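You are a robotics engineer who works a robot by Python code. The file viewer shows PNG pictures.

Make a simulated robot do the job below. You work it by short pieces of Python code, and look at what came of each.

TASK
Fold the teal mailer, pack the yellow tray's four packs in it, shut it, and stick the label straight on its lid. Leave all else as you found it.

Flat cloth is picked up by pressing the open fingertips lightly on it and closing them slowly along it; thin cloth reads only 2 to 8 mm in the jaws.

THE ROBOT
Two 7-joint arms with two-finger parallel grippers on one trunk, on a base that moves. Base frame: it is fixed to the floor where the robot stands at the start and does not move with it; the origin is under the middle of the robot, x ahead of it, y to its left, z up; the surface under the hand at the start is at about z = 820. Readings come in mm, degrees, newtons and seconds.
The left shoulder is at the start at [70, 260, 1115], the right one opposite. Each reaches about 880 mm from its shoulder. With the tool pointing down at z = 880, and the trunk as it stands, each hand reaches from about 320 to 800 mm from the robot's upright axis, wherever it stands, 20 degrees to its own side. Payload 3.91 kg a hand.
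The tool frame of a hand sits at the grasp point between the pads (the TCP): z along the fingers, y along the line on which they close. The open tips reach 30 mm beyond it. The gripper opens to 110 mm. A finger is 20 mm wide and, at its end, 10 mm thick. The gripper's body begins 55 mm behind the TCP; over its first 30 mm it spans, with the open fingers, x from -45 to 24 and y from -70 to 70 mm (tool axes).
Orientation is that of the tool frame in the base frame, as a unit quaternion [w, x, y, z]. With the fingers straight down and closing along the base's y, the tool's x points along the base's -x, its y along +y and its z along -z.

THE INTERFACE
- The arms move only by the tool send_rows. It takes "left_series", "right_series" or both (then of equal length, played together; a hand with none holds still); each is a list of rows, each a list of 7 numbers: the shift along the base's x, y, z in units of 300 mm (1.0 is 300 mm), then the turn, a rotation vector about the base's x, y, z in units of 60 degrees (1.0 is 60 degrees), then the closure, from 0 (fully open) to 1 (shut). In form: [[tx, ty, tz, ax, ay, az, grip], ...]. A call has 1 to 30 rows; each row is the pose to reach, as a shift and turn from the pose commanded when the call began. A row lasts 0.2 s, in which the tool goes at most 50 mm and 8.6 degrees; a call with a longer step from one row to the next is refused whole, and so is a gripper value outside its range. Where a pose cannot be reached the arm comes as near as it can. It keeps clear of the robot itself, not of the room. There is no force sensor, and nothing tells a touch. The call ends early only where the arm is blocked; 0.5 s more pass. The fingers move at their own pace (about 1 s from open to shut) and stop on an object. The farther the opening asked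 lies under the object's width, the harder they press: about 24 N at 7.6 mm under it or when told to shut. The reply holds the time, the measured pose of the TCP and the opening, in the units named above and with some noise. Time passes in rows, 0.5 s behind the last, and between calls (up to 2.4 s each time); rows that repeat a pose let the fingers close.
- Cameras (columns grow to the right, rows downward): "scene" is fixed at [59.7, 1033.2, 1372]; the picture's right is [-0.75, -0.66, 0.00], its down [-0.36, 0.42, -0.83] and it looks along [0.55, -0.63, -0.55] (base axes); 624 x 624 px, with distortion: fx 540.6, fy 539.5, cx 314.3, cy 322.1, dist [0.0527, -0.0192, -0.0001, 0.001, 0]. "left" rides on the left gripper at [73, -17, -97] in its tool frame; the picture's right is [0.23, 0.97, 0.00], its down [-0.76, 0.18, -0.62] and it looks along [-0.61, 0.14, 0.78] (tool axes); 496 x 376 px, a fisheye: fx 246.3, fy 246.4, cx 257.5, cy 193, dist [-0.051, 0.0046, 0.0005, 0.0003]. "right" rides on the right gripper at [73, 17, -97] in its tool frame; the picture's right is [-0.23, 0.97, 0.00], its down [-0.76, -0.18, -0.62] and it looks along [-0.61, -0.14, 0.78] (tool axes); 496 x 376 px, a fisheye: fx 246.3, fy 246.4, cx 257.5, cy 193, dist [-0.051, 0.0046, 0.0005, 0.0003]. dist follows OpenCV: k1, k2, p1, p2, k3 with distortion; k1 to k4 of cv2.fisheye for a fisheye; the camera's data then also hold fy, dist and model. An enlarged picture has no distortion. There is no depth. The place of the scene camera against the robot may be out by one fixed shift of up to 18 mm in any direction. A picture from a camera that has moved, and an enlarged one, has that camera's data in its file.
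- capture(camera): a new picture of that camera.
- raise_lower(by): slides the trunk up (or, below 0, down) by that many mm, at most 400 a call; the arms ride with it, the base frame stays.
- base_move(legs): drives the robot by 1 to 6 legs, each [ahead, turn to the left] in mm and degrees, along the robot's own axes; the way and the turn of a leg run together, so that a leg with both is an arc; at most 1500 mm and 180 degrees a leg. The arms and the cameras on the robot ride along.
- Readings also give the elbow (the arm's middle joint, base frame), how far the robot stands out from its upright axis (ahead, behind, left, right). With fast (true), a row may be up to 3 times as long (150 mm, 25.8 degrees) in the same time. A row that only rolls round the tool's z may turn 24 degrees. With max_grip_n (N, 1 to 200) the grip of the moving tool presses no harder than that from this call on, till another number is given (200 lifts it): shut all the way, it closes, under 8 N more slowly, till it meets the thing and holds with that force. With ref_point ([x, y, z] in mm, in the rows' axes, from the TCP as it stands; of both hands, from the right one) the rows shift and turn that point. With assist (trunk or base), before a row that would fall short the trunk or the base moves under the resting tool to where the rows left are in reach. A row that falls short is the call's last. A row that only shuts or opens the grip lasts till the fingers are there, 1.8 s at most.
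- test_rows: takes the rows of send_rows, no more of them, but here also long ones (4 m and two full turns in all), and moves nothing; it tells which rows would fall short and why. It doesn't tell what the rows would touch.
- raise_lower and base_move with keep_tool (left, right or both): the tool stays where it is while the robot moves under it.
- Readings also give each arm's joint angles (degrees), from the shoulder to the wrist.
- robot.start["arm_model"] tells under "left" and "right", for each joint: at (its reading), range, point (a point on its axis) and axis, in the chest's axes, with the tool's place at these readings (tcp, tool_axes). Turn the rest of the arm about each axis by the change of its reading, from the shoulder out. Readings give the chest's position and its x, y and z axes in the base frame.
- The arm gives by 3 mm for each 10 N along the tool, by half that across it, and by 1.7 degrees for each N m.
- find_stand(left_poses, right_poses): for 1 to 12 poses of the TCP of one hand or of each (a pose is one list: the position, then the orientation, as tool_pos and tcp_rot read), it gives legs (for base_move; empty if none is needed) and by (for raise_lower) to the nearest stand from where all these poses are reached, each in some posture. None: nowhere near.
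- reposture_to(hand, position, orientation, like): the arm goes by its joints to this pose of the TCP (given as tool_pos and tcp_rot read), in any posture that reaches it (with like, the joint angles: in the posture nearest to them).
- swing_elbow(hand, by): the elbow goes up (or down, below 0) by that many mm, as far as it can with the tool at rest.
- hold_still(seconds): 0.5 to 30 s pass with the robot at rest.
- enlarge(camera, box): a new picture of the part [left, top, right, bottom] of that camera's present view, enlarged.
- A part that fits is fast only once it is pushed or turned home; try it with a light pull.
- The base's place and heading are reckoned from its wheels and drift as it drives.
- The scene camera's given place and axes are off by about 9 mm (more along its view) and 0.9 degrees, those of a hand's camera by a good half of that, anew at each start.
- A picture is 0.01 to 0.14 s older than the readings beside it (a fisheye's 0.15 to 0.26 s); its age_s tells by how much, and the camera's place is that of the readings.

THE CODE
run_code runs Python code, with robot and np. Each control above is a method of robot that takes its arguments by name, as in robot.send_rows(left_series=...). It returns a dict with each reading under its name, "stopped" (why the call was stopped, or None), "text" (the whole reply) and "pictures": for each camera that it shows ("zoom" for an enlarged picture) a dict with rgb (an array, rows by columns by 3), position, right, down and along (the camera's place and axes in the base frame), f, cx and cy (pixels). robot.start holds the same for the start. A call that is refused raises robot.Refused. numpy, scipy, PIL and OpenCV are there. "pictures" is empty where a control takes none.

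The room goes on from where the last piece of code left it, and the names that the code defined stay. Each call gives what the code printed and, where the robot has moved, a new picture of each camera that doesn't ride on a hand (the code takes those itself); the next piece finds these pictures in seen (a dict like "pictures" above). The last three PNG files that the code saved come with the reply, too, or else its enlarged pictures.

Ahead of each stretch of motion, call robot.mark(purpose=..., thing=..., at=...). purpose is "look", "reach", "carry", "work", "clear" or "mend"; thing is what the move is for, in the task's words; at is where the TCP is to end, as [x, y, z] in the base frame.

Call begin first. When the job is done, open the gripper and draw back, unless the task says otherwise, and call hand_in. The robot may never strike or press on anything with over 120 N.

Request:
begin()

```text
The code runs in /workdir/runs/start0.
clock: 0.0
left_tool_pos: [457.1, 438.1, 962.2]
left_tcp_rot: [0.0, 0.0, 1.0, 0.0]
left_width: 110.1
left_joint angles: [-33.0, 136.7, 18.6, 113.0, -52.9, 25.6, 143.1]
left_elbow: [248.4, 512.8, 1332.7]
right_tool_pos: [456.4, -2.2, 1063.1]
right_tcp_rot: [0.0, 0.0, 1.0, 0.0]
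right_width: 109.9
right_joint angles: [131.0, 0.7, -106.1, 96.9, -69.0, 38.9, -172.5]
right_elbow: [361.0, -235.0, 1356.2]
trunk travel left (down, up): [-625.0, 315.0]
robot x, y, heading: [0.4, 2.4, 0.1]
stands out: [511.0, 284.0, 596.0, 323.0]
chest position: [0.6, -1.0, 1114.9]
chest axes: [[1.0, 0.0, -0.0002], [0.0, 1.0, -0.0002], [0.0002, 0.0002, 1.0]]
at 0 s; pictures: scene
```

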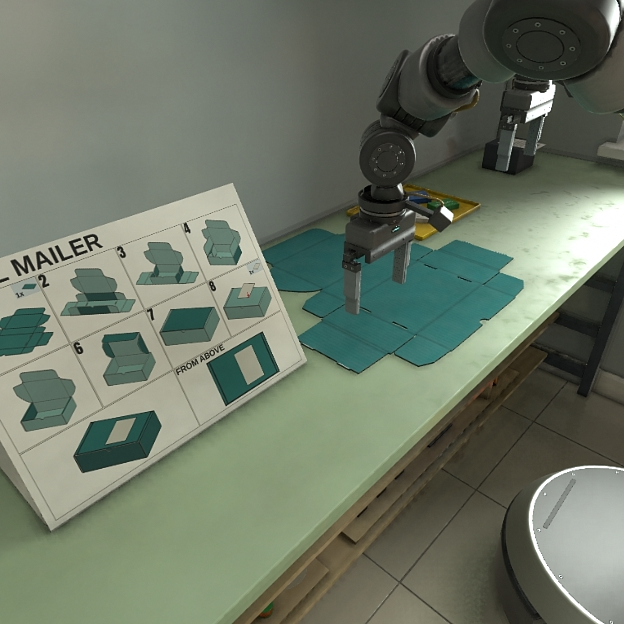

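```python
from PIL import Image
import os, json
print(robot.start.keys())
print(robot.start['text'])
print(robot.start['arm_model'])
def save(p,name,scale=1):
    im=Image.fromarray(p['rgb'])
    if scale!=1: im=im.resize((int(im.width*scale),int(im.height*scale)),Image.LANCZOS)
    im.save(name)
r=robot.capture(camera='left'); pl=r['pictures']['left']; print({k:v for k,v in pl.items() if k!='rgb'}); save(pl,'l0.png',2)
r=robot.capture(camera='right'); pr=r['pictures']['right']; print({k:v for k,v in pr.items() if k!='rgb'}); save(pr,'r0.png',2)
z=robot.enlarge(camera='scene',box=[0,180,320,540])['pictures']['zoom']; print(z['rgb'].shape); save(z,'card.png')
print({k:v for k,v in z.items() if k!='rgb'})
```

```text
dict_keys(['stopped', 'text', 'clock', 'left_tool_pos', 'left_tcp_rot', 'left_width', 'left_joint angles', 'left_elbow', 'right_tool_pos', 'right_tcp_rot', 'right_width', 'right_joint angles', 'right_elbow', 'trunk travel left (down, up)', 'robot x, y, heading', 'stands out', 'chest position', 'chest axes', 'pictures', 'arm_model'])
clock: 0.0
left_tool_pos: [457.1, 438.1, 962.2]
left_tcp_rot: [0.0, 0.0, 1.0, 0.0]
left_width: 110.1
left_joint angles: [-33.0, 136.7, 18.6, 113.0, -52.9, 25.6, 143.1]
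left_elbow: [248.4, 512.8, 1332.7]
right_tool_pos: [456.4, -2.2, 1063.1]
right_tcp_rot: [0.0, 0.0, 1.0, 0.0]
right_width: 109.9
right_joint angles: [131.0, 0.7, -106.1, 96.9, -69.0, 38.9, -172.5]
right_elbow: [361.0, -235.0, 1356.2]
trunk travel left (down, up): [-625.0, 315.0]
robot x, y, heading: [0.4, 2.4, 0.1]
stands out: [511.0, 284.0, 596.0, 323.0]
chest position: [0.6, -1.0, 1114.9]
chest axes: [[1.0, 0.0, -0.0002], [0.0, 1.0, -0.0002], [0.0002, 0.0002, 1.0]]
{'left': {'at': [-33.01, 136.66, 18.59, 112.99, -52.86, 25.57, 143.14], 'range': [[-66.0, 170.0], [-23.0, 147.0], [-147.0, 147.0], [2.0, 144.0], [-84.0, 84.0], [-115.0, 115.0], [-172.0, 172.0]], 'point': [[69.8, 187.6, 0.1], [69.8, 259.9, 0.1], [114.8, 337.8, 69.4], [248.1, 512.4, 220.7], [429.8, 417.5, 107.6], [456.6, 437.6, 37.7], [456.6, 437.6, -17.3]], 'axis': [[0.0, -1.0, -0.0002], [0.8386, 0.0001, -0.5447], [-0.3961, -0.6862, -0.61], [-0.0871, 0.6895, -0.7191], [-0.7217, -0.5412, -0.4316], [-0.6, 0.8, 0.0], [0.0, 0.0, 1.0]], 'slides': [False, False, False, False, False, False, False], 'tcp': [456.6, 437.6, -152.3], 'tool_axes': [[-1.0, -0.0001, 0.0], [-0.0001, 1.0, 0.0], [0.0, 0.0, -1.0]]}, 'right': {'at': [131.04, 0.74, -106.14, 96.89, -69.02, 38.87, -172.46], 'range': [[-66.0, 170.0], [-23.0, 147.0], [-147.0, 147.0], [2.0, 144.0], [-84.0, 84.0], [-115.0, 115.0], [-172.0, 172.0]], 'point': [[69.8, -188.0, 0.0], [69.8, -260.4, 0.0], [155.4, -261.9, 74.6], [361.1, -235.5, 242.3], [408.3, -10.7, 197.1], [456.5, -4.3, 136.7], [456.5, -4.3, 81.7]], 'axis': [[0.0, -1.0, -0.0002], [0.6567, 0.0002, -0.7541], [0.7541, -0.0131, 0.6567], [-0.6281, 0.2779, 0.7268], [0.7717, 0.1023, 0.6278], [-0.1315, 0.9913, 0.0001], [0.0003, 0.0001, -1.0]], 'slides': [False, False, False, False, False, False, False], 'tcp': [456.6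, -4.3, -53.3], 'tool_axes': [[-1.0, -0.0002, -0.0003], [-0.0002, 1.0, 0.0001], [0.0003, 0.0001, -1.0]]}}
{'position': array([ 384.6,  421.1, 1059. ]), 'right': array([-0.2269,  0.9739, -0.    ]), 'down': array([0.7614, 0.1774, 0.6236]), 'along': array([ 0.6074,  0.1415, -0.7818]), 'f': 246.3, 'cx': 257.5, 'cy': 193.0, 'fy': 246.4, 'dist': array([-0.051 ,  0.0046,  0.0005,  0.0003]), 'model': 'fisheye', 'age_s': 0.184}
{'position': array([ 383.6,   15. , 1159.1]), 'right': array([ 2.269e-01,  9.739e-01, -7.000e-04]), 'down': array([ 0.7619, -0.1772,  0.6231]), 'along': array([ 0.6067, -0.1419, -0.7822]), 'f': 246.3, 'cx': 257.5, 'cy': 193.0, 'fy': 246.4, 'dist': array([-0.051 ,  0.0046,  0.0005,  0.0003]), 'model': 'fisheye', 'age_s': 0.226}
(624, 624, 3)
{'position': array([  59.7, 1033.2, 1372. ]), 'right': array([-0.753 , -0.6581,  0.    ]), 'down': array([-0.3636,  0.416 , -0.8335]), 'along': array([ 0.5485, -0.6276, -0.5525]), 'f': 940.9, 'cx': 554.7, 'cy': 246.9, 'age_s': 0.108}
at 0 s; pictures: l0.png, r0.png, card.png
```

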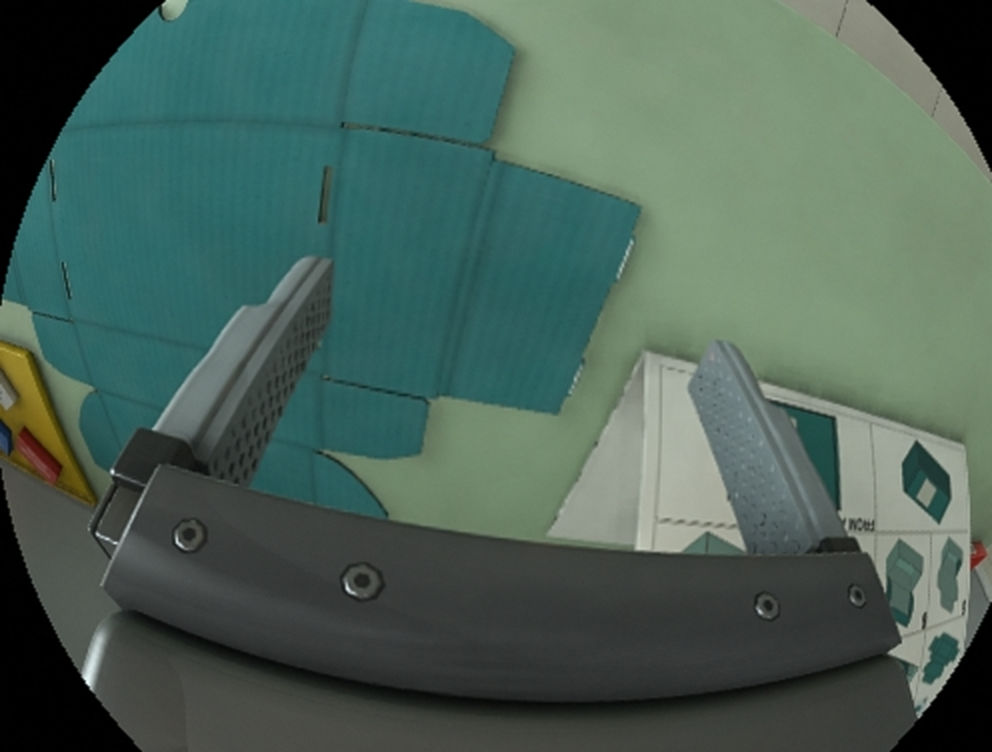

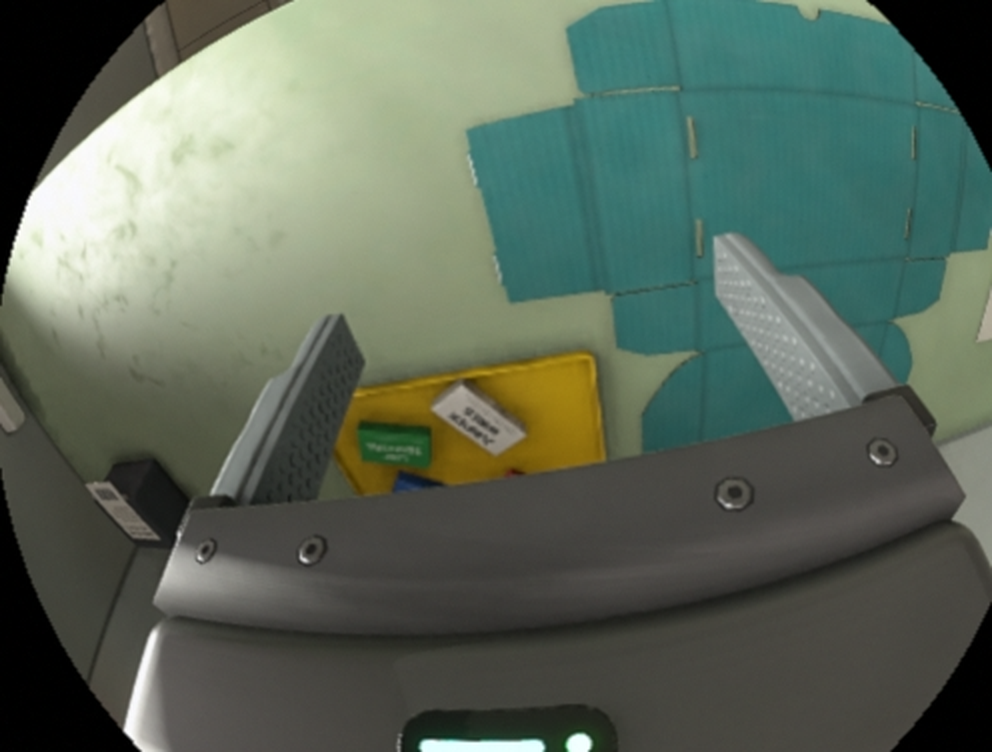

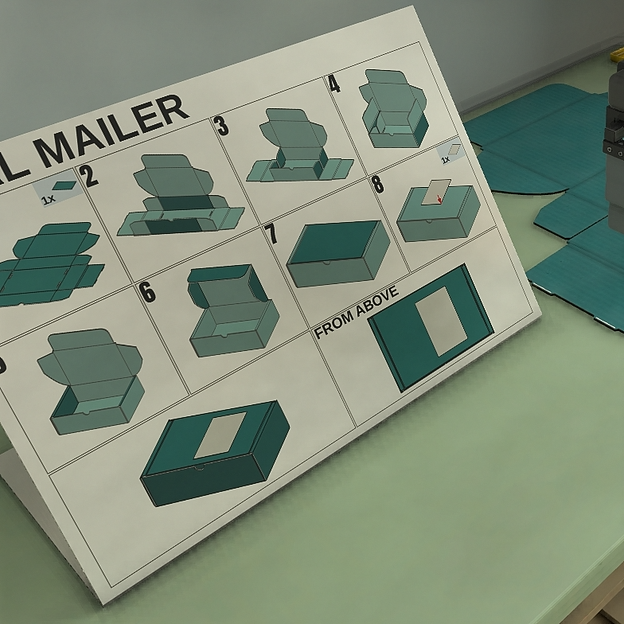

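```python
def zoom(cam,box,name,scale=1.5):
    z=robot.enlarge(camera=cam,box=box)['pictures']['zoom']; save(z,name,scale); return z
zoom('scene',[0,255,140,395],'c1.png')
zoom('scene',[130,200,280,350],'c2.png')
zoom('scene',[0,320,170,490],'c3.png')
```

```text
at 0 s; pictures: c1.png, c2.png, c3.png
```

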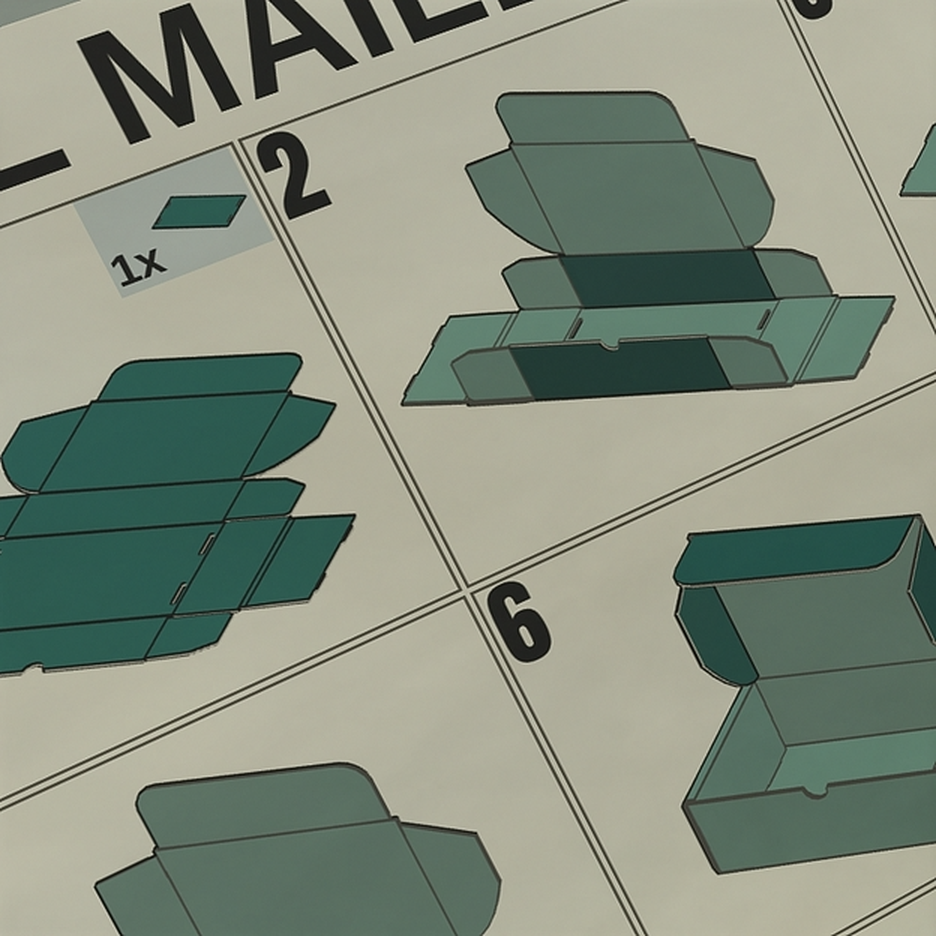

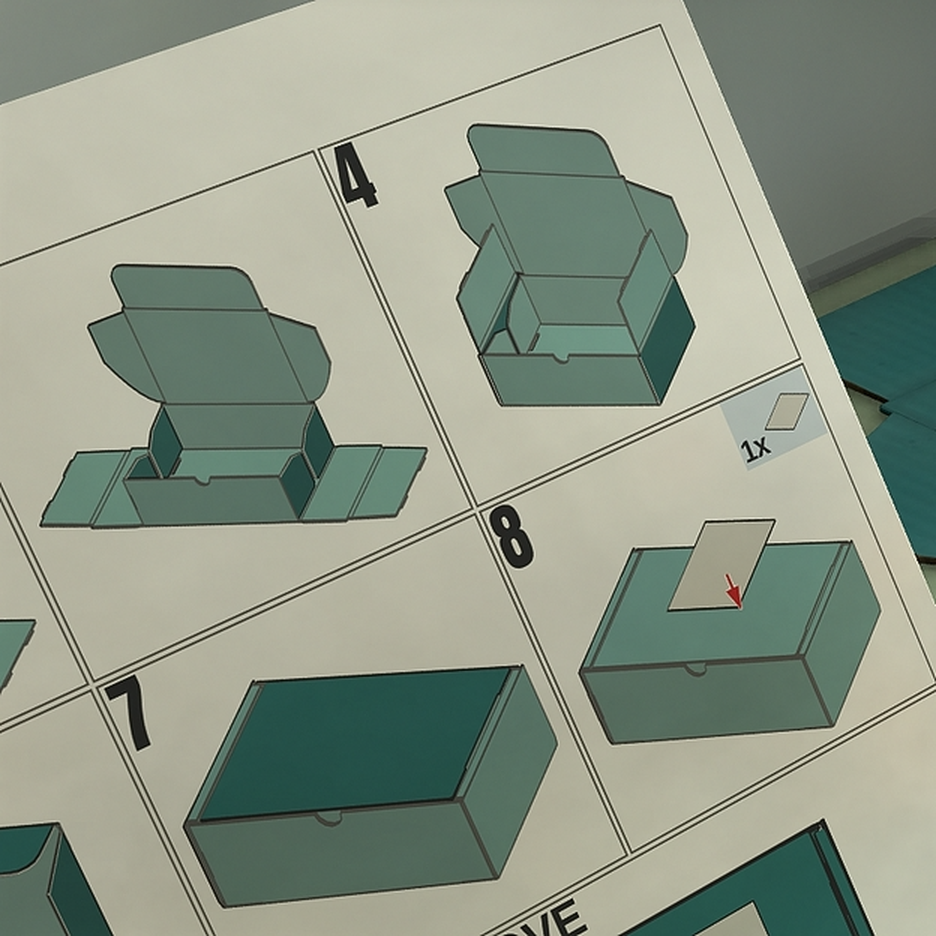

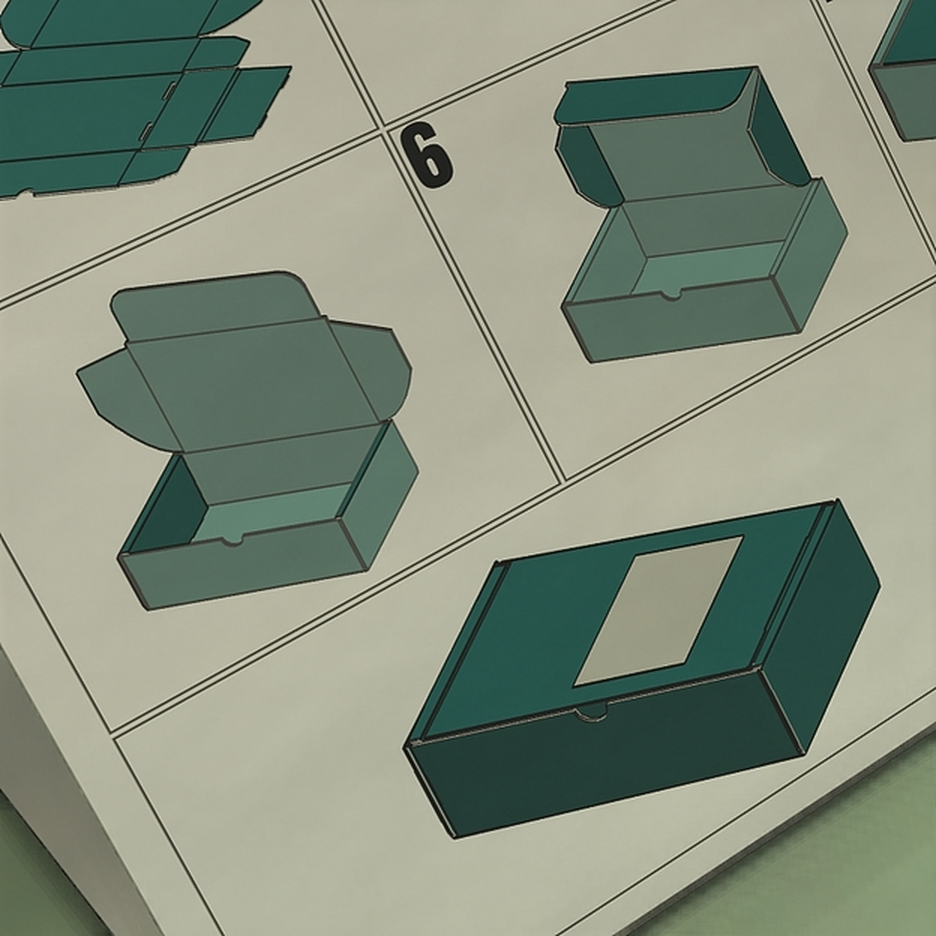

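```python
zoom('scene',[170,300,310,440],'c4.png')
zm=zoom('scene',[255,150,545,440],'c5.png',2)
zoom('scene',[400,100,560,260],'c6.png')
```

```text
at 0 s; pictures: c4.png, c5.png, c6.png
```

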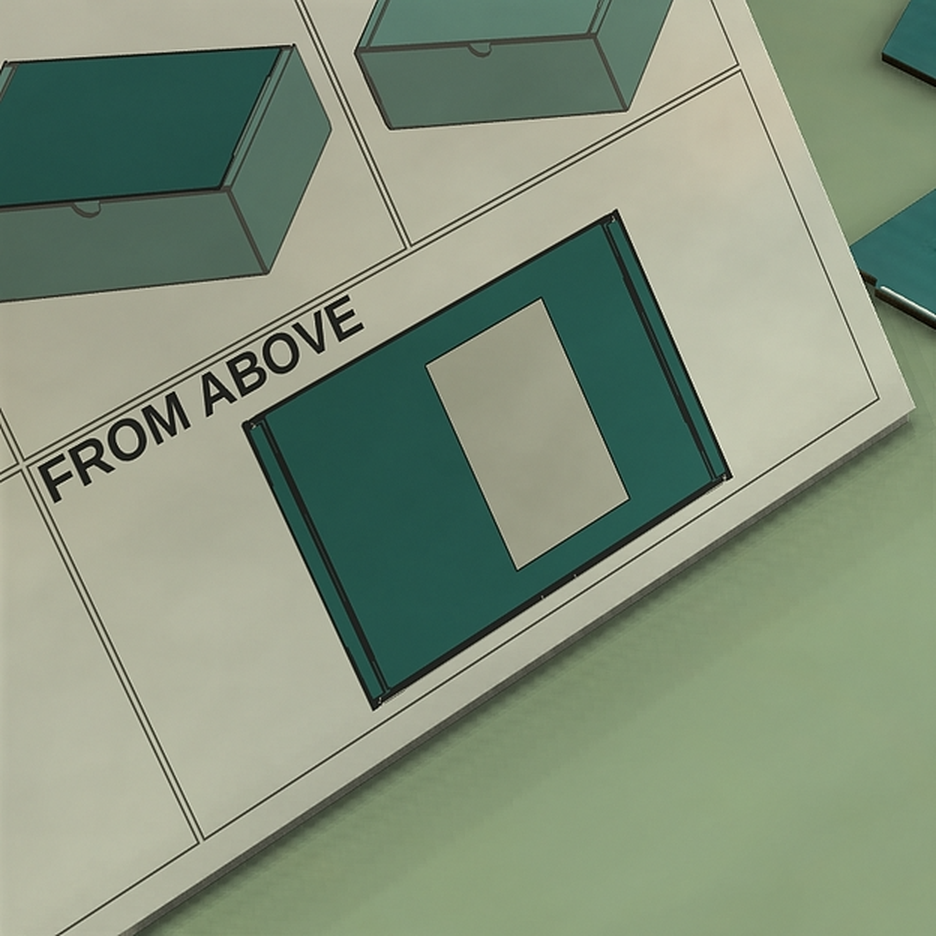

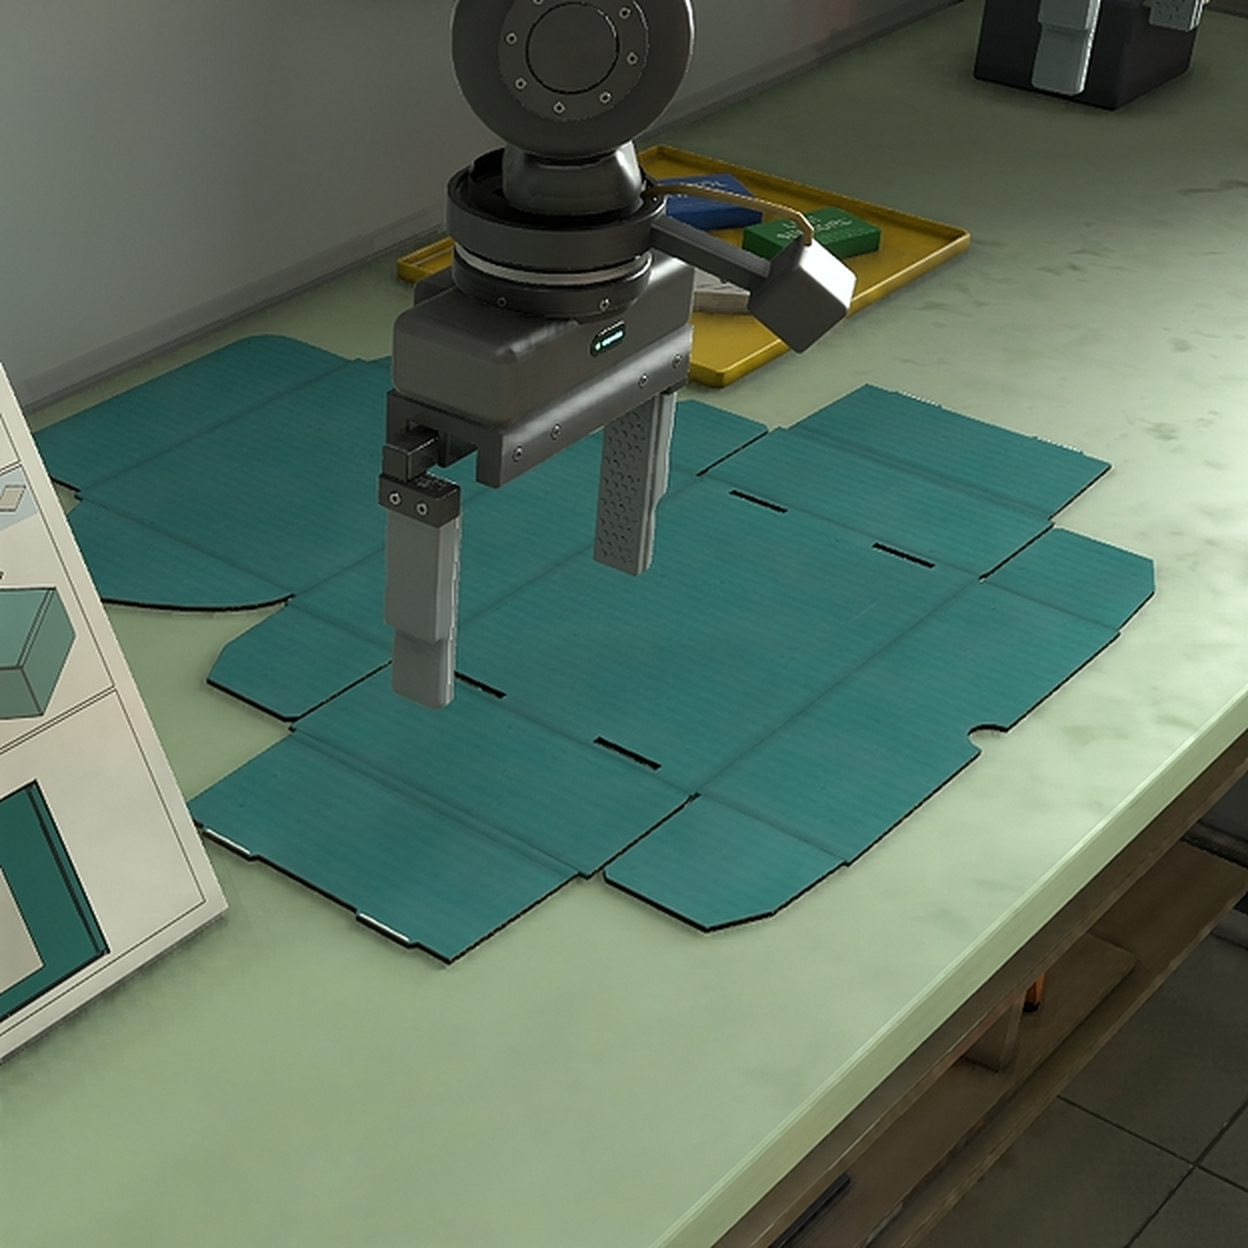

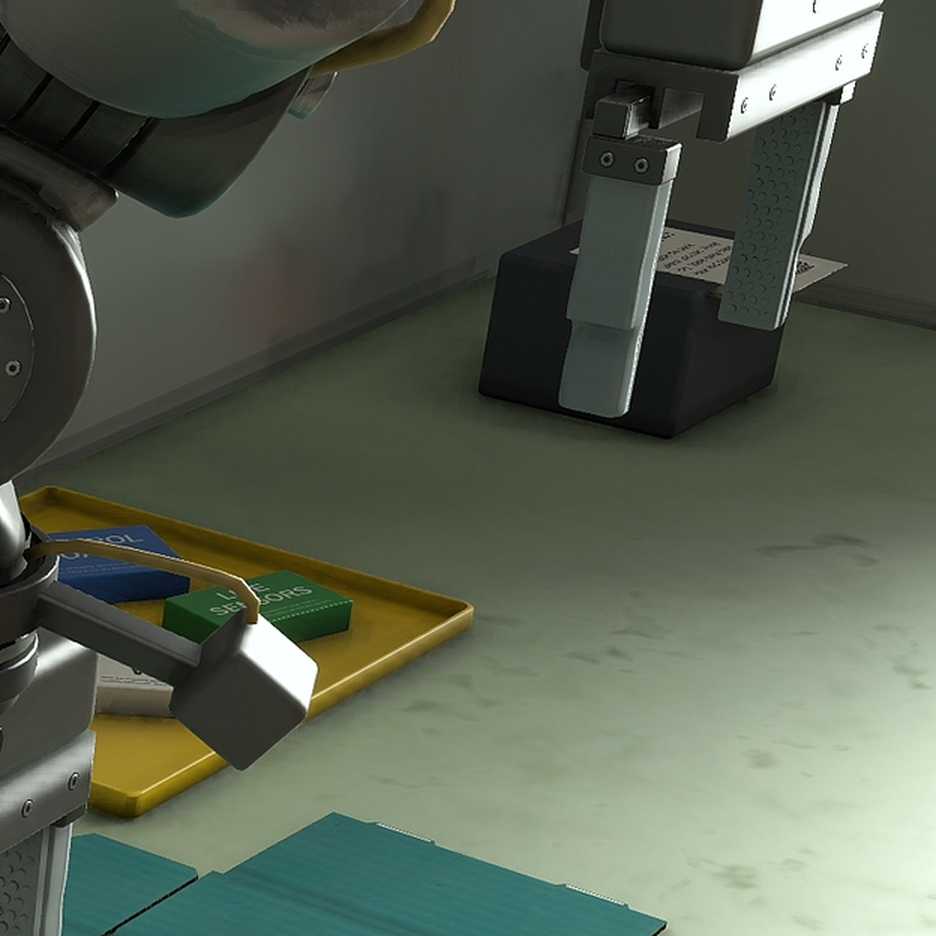

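```python
import cv2
from PIL import ImageDraw
from scipy.spatial.transform import Rotation as Rot
def proj(p,P):
    P=np.asarray(P,float); sh=P.shape[:-1]; P=P.reshape(-1,3)-p['position']
    X=P@p['right']; Y=P@p['down']; Z=P@p['along']
    f=p['f']; fy=p.get('fy',f); d=p.get('dist',None)
    if p.get('model')=='fisheye':
        r=np.hypot(X,Y); th=np.arctan2(r,Z)
        td=th*(1+d[0]*th**2+d[1]*th**4+d[2]*th**6+d[3]*th**8)
        s=td/np.maximum(r,1e-9); u=X*s; v=Y*s
    else:
        Zs=np.where(Z>1e-3,Z,1e-3); x=X/Zs; y=Y/Zs
        if d is not None:
            r2=x*x+y*y; r2c=np.minimum(r2,2); k=1+d[0]*r2c+d[1]*r2c**2+d[4]*r2c**3
            u=x*k+2*d[2]*x*y+d[3]*(r2+2*x*x); v=y*k+d[2]*(r2+2*y*y)+2*d[3]*x*y
        else: u,v=x,y
    return np.stack([u*f+p['cx'],v*fy+p['cy']],-1).reshape(sh+(2,))
def ray(p,uv):
    f=p['f']; fy=p.get('fy',f); d=p.get('dist',None)
    u=(uv[0]-p['cx'])/f; v=(uv[1]-p['cy'])/fy
    if p.get('model')=='fisheye':
        td=np.hypot(u,v); th=td
        for i in range(30): th=td/(1+d[0]*th**2+d[1]*th**4+d[2]*th**6+d[3]*th**8)
        s=np.sin(th)/max(td,1e-9); c=np.array([u*s,v*s,np.cos(th)])
    else:
        x,y=u,v
        if d is not None:
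            for i in range(30):
                r2=x*x+y*y;k=1+d[0]*r2+d[1]*r2**2+d[4]*r2**3
                x=(u-2*d[2]*x*y-d[3]*(r2+2*x*x))/k; y=(v-d[2]*(r2+2*y*y)-2*d[3]*x*y)/k
        c=np.array([x,y,1.]); c/=np.linalg.norm(c)
    w=c[0]*p['right']+c[1]*p['down']+c[2]*p['along']
    return w/np.linalg.norm(w)
def onz(p,uv,z):
    d=ray(p,uv); t=(z-p['position'][2])/d[2]; return p['position']+t*d
def tri(obs):
    A=np.zeros((3,3));b=np.zeros(3)
    for p,uv in obs:
        d=ray(p,uv);M=np.eye(3)-np.outer(d,d);A+=M;b+=M@p['position']
    X=np.linalg.solve(A,b)
    return X,[float(np.linalg.norm(np.cross(X-p['position'],ray(p,uv)))) for p,uv in obs]
def ortho(p,z,xr,yr,s=2,name=None,grid=50):
    xs=np.arange(xr[1],xr[0],-1/s); ys=np.arange(yr[1],yr[0],-1/s)
    Y,X=np.meshgrid(ys,xs); P=np.stack([X,Y,np.full_like(X,z)],-1)
    uv=proj(p,P).astype(np.float32)
    im=cv2.remap(p['rgb'],uv[...,0],uv[...,1],cv2.INTER_CUBIC)
    im=Image.fromarray(im); d=ImageDraw.Draw(im,'RGBA')
    if grid:
      for x in range(int(np.ceil(xr[0]/grid))*grid,int(xr[1]),grid):
        d.line([(0,(xr[1]-x)*s),(im.width,(xr[1]-x)*s)],fill=(255,255,0,70)); d.text((2,(xr[1]-x)*s),str(x),fill=(255,0,0,255))
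      for y in range(int(np.ceil(yr[0]/grid))*grid,int(yr[1]),grid):
        d.line([((yr[1]-y)*s,0),((yr[1]-y)*s,im.height)],fill=(255,255,0,70)); d.text(((yr[1]-y)*s+2,2),str(y),fill=(255,0,0,255))
    if name: im.save(name)
    return im
ps0=robot.start['pictures']['scene']
ortho(zm,823,(230,880),(-100,560),1.8,'o1.png')
ortho(pl,823,(230,880),(-100,560),1.8,'o2.png')
ortho(pr,823,(230,880),(-100,560),1.8,'o3.png')
```

```text
at 0 s; pictures: o1.png, o2.png, o3.png
```

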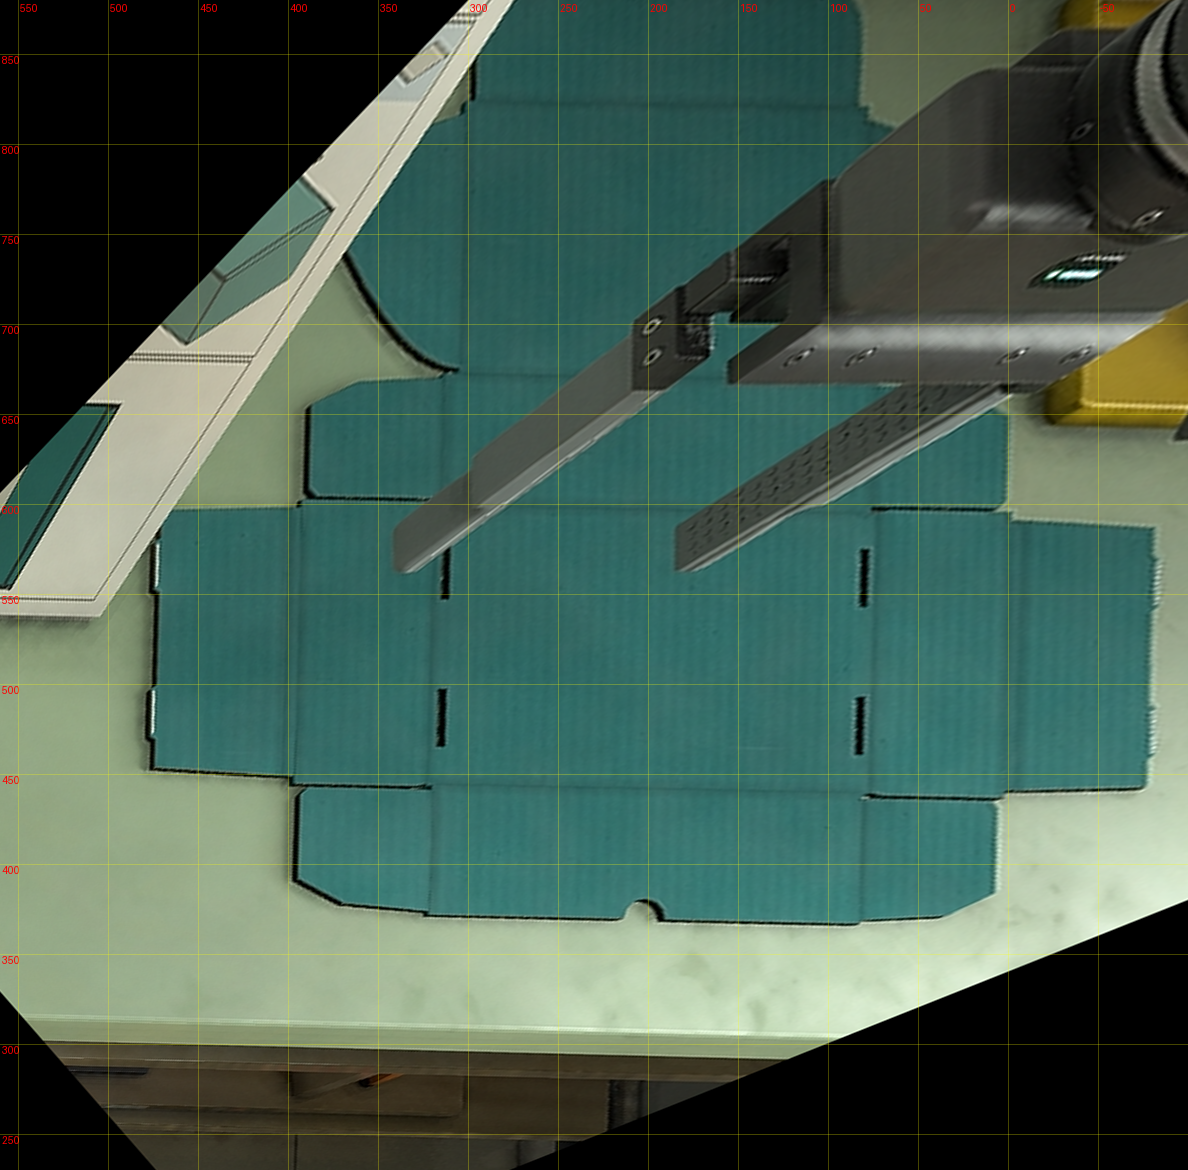

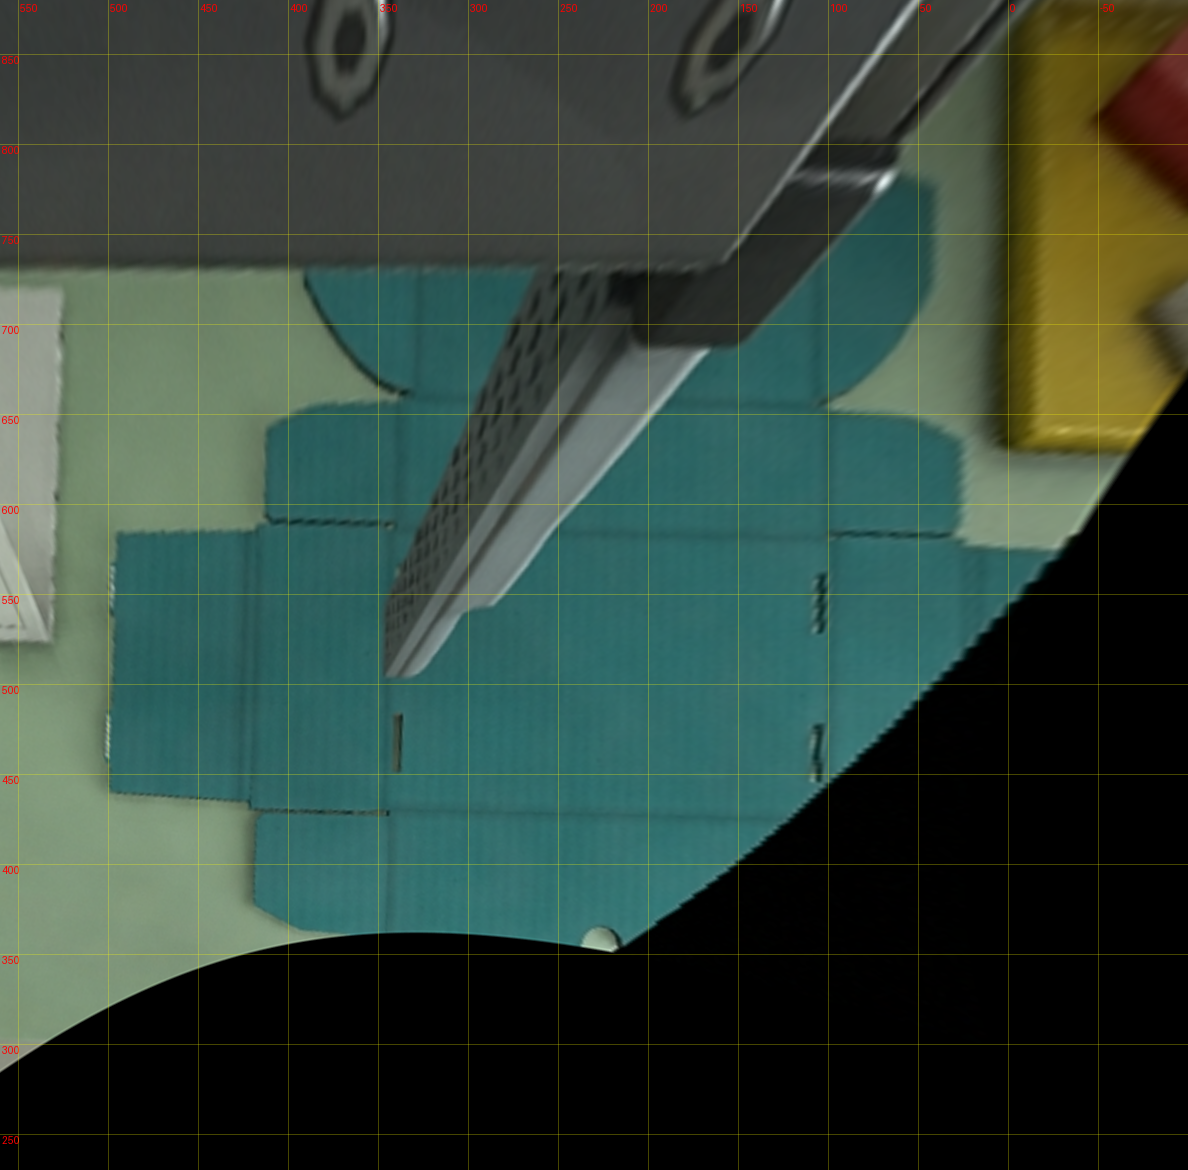

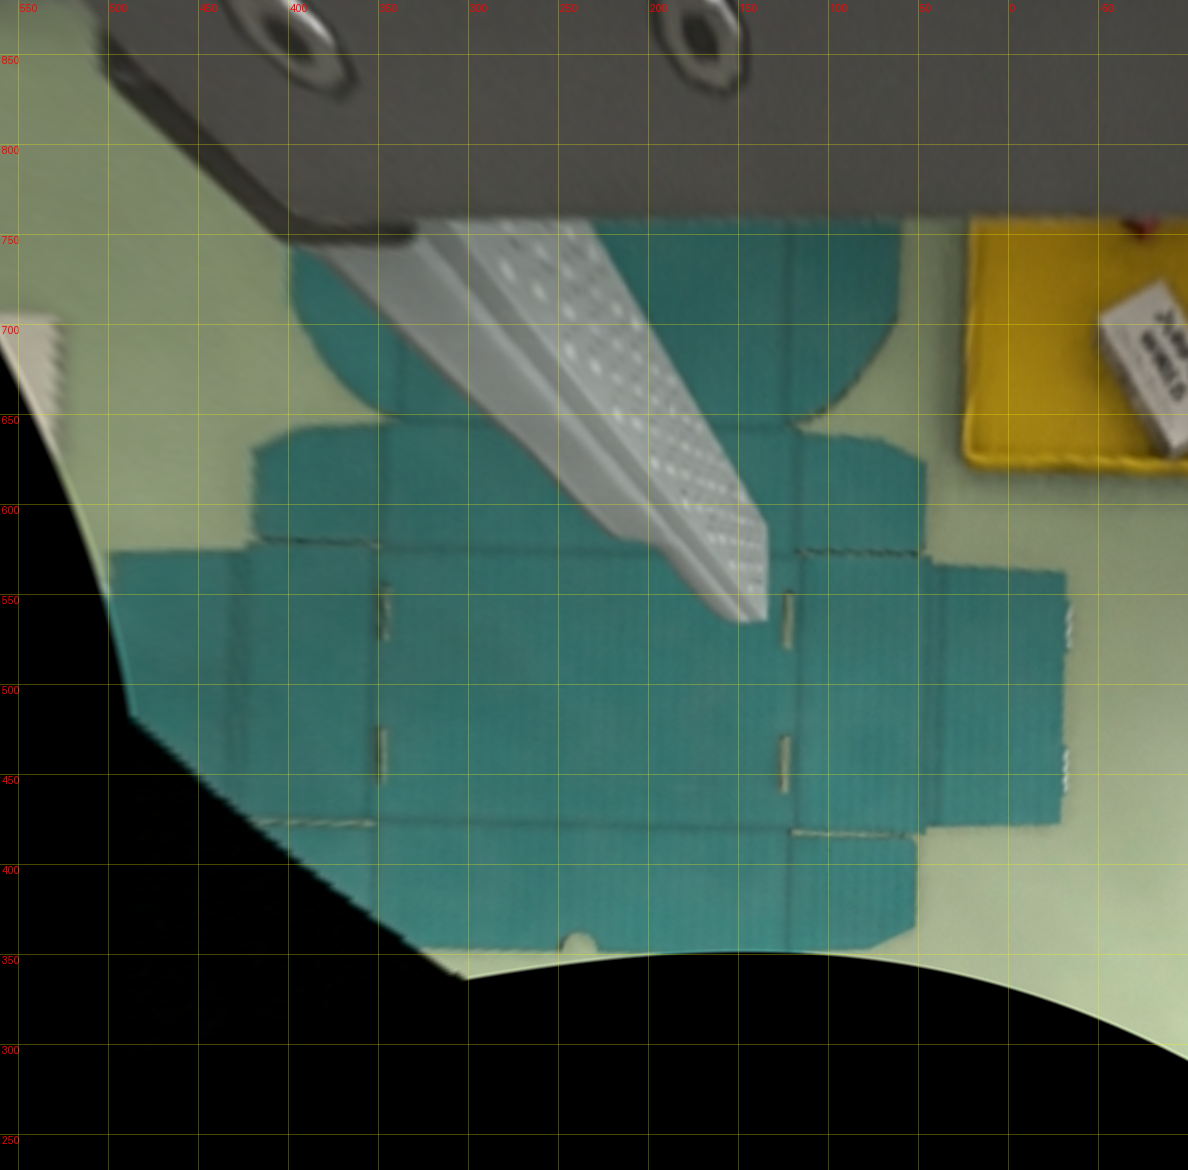

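```python
import time
z1=zoom('scene',[285,300,385,400],'a1.png')
z2=zoom('scene',[370,290,470,390],'a2.png')
z3=zoom('scene',[440,225,540,325],'a3.png')
```

```text
at 0 s; pictures: a1.png, a2.png, a3.png
```

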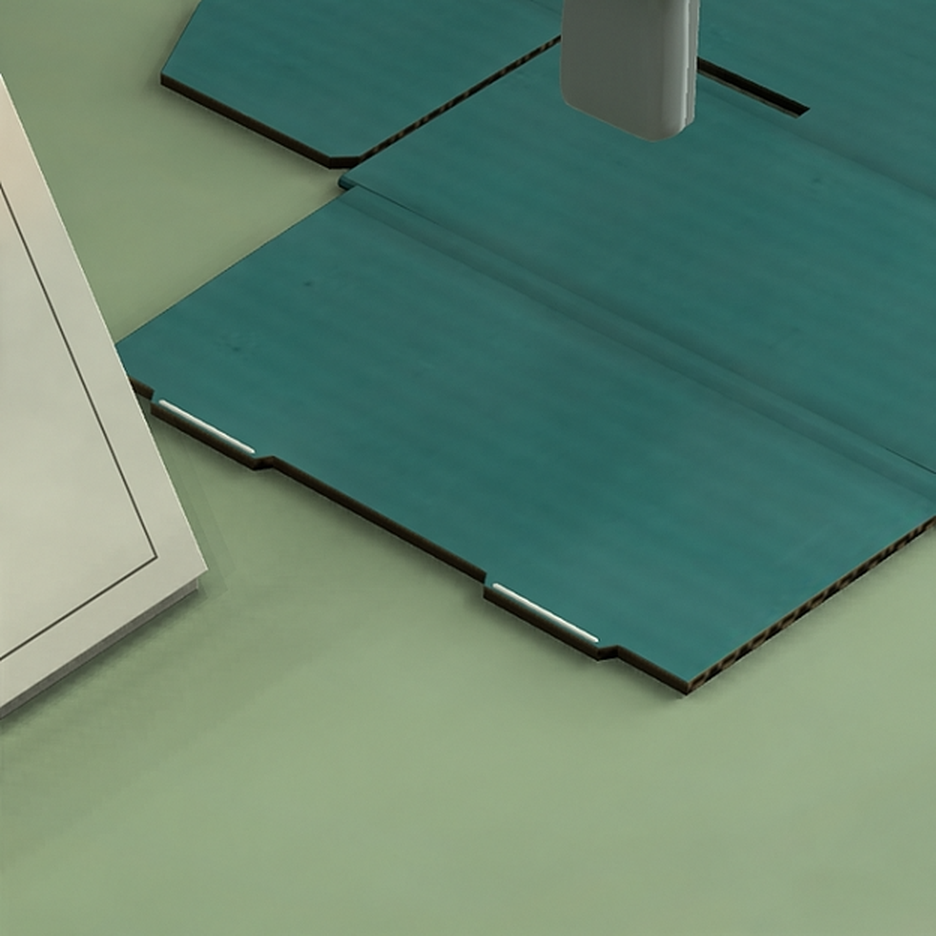

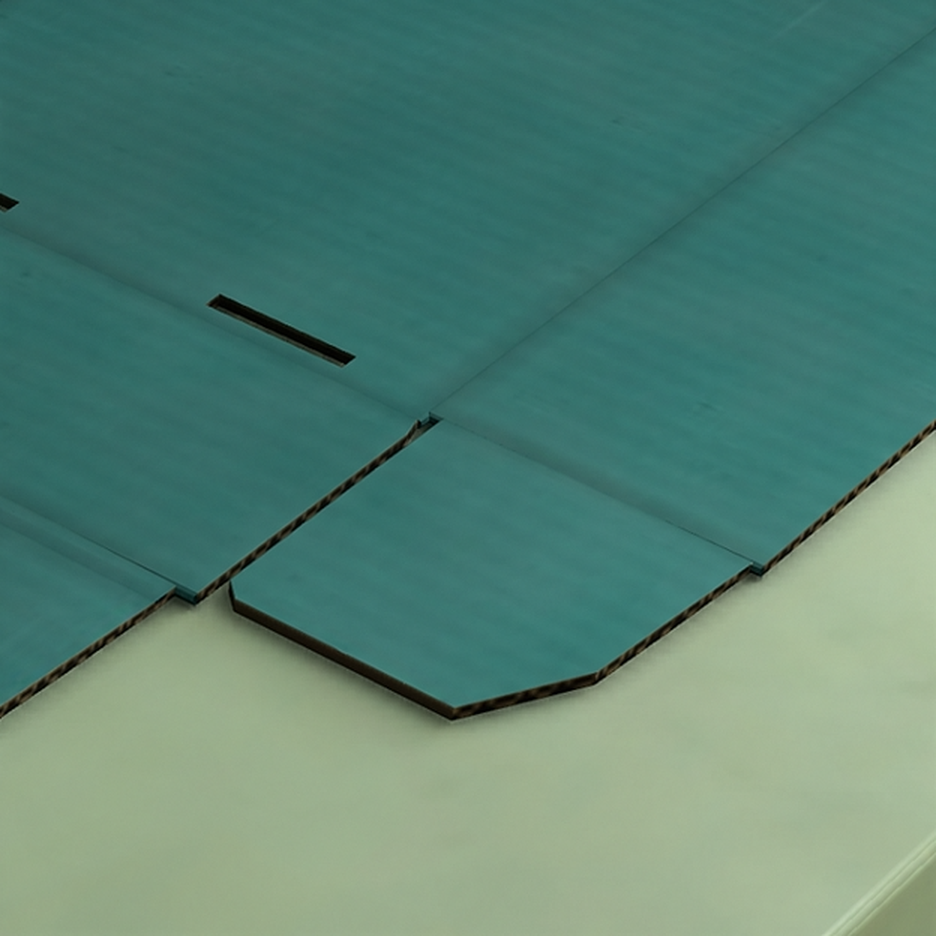

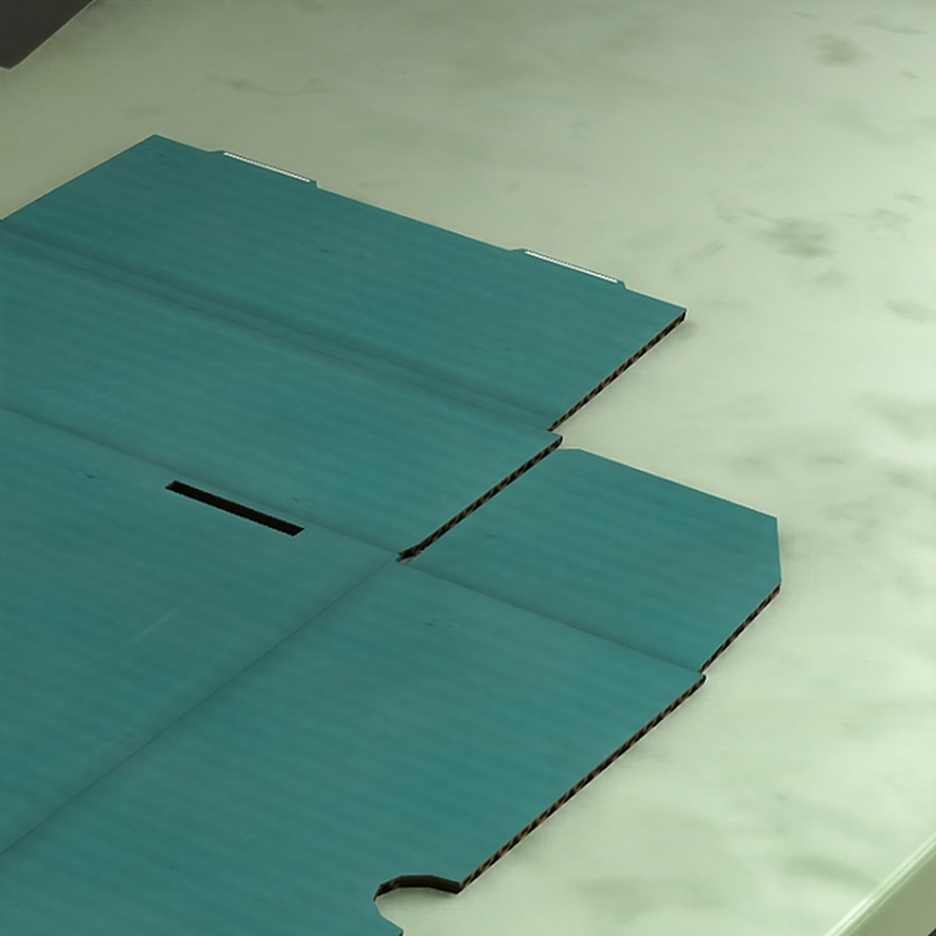

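```python
zl1=zoom('left',[120,0,340,220],'a1.png',2)
zr1=zoom('right',[220,0,420,200],'a2.png',2)
zl2=zoom('left',[0,0,200,200],'a3.png',2)
for z in (zl1,zr1,zl2): print({k:v for k,v in z.items() if k!='rgb'}, z['rgb'].shape)
```

```text
{'position': array([ 384.6,  421.1, 1059. ]), 'right': array([-0.2269,  0.9739, -0.    ]), 'down': array([0.7614, 0.1774, 0.6236]), 'along': array([ 0.6074,  0.1415, -0.7818]), 'f': 349.8, 'cx': 325.0, 'cy': 451.7, 'age_s': 0.184} (496, 496, 3)
{'position': array([ 383.6,   15. , 1159.1]), 'right': array([ 2.269e-01,  9.739e-01, -7.000e-04]), 'down': array([ 0.7619, -0.1772,  0.6231]), 'along': array([ 0.6067, -0.1419, -0.7822]), 'f': 338.4, 'cx': 78.6, 'cy': 484.3, 'age_s': 0.226} (496, 496, 3)
{'position': array([ 384.6,  421.1, 1059. ]), 'right': array([-0.2269,  0.9739, -0.    ]), 'down': array([0.7614, 0.1774, 0.6236]), 'along': array([ 0.6074,  0.1415, -0.7818]), 'f': 225.6, 'cx': 483.6, 'cy': 483.6, 'age_s': 0.184} (496, 496, 3)
at 0 s; pictures: a1.png, a2.png, a3.png
```

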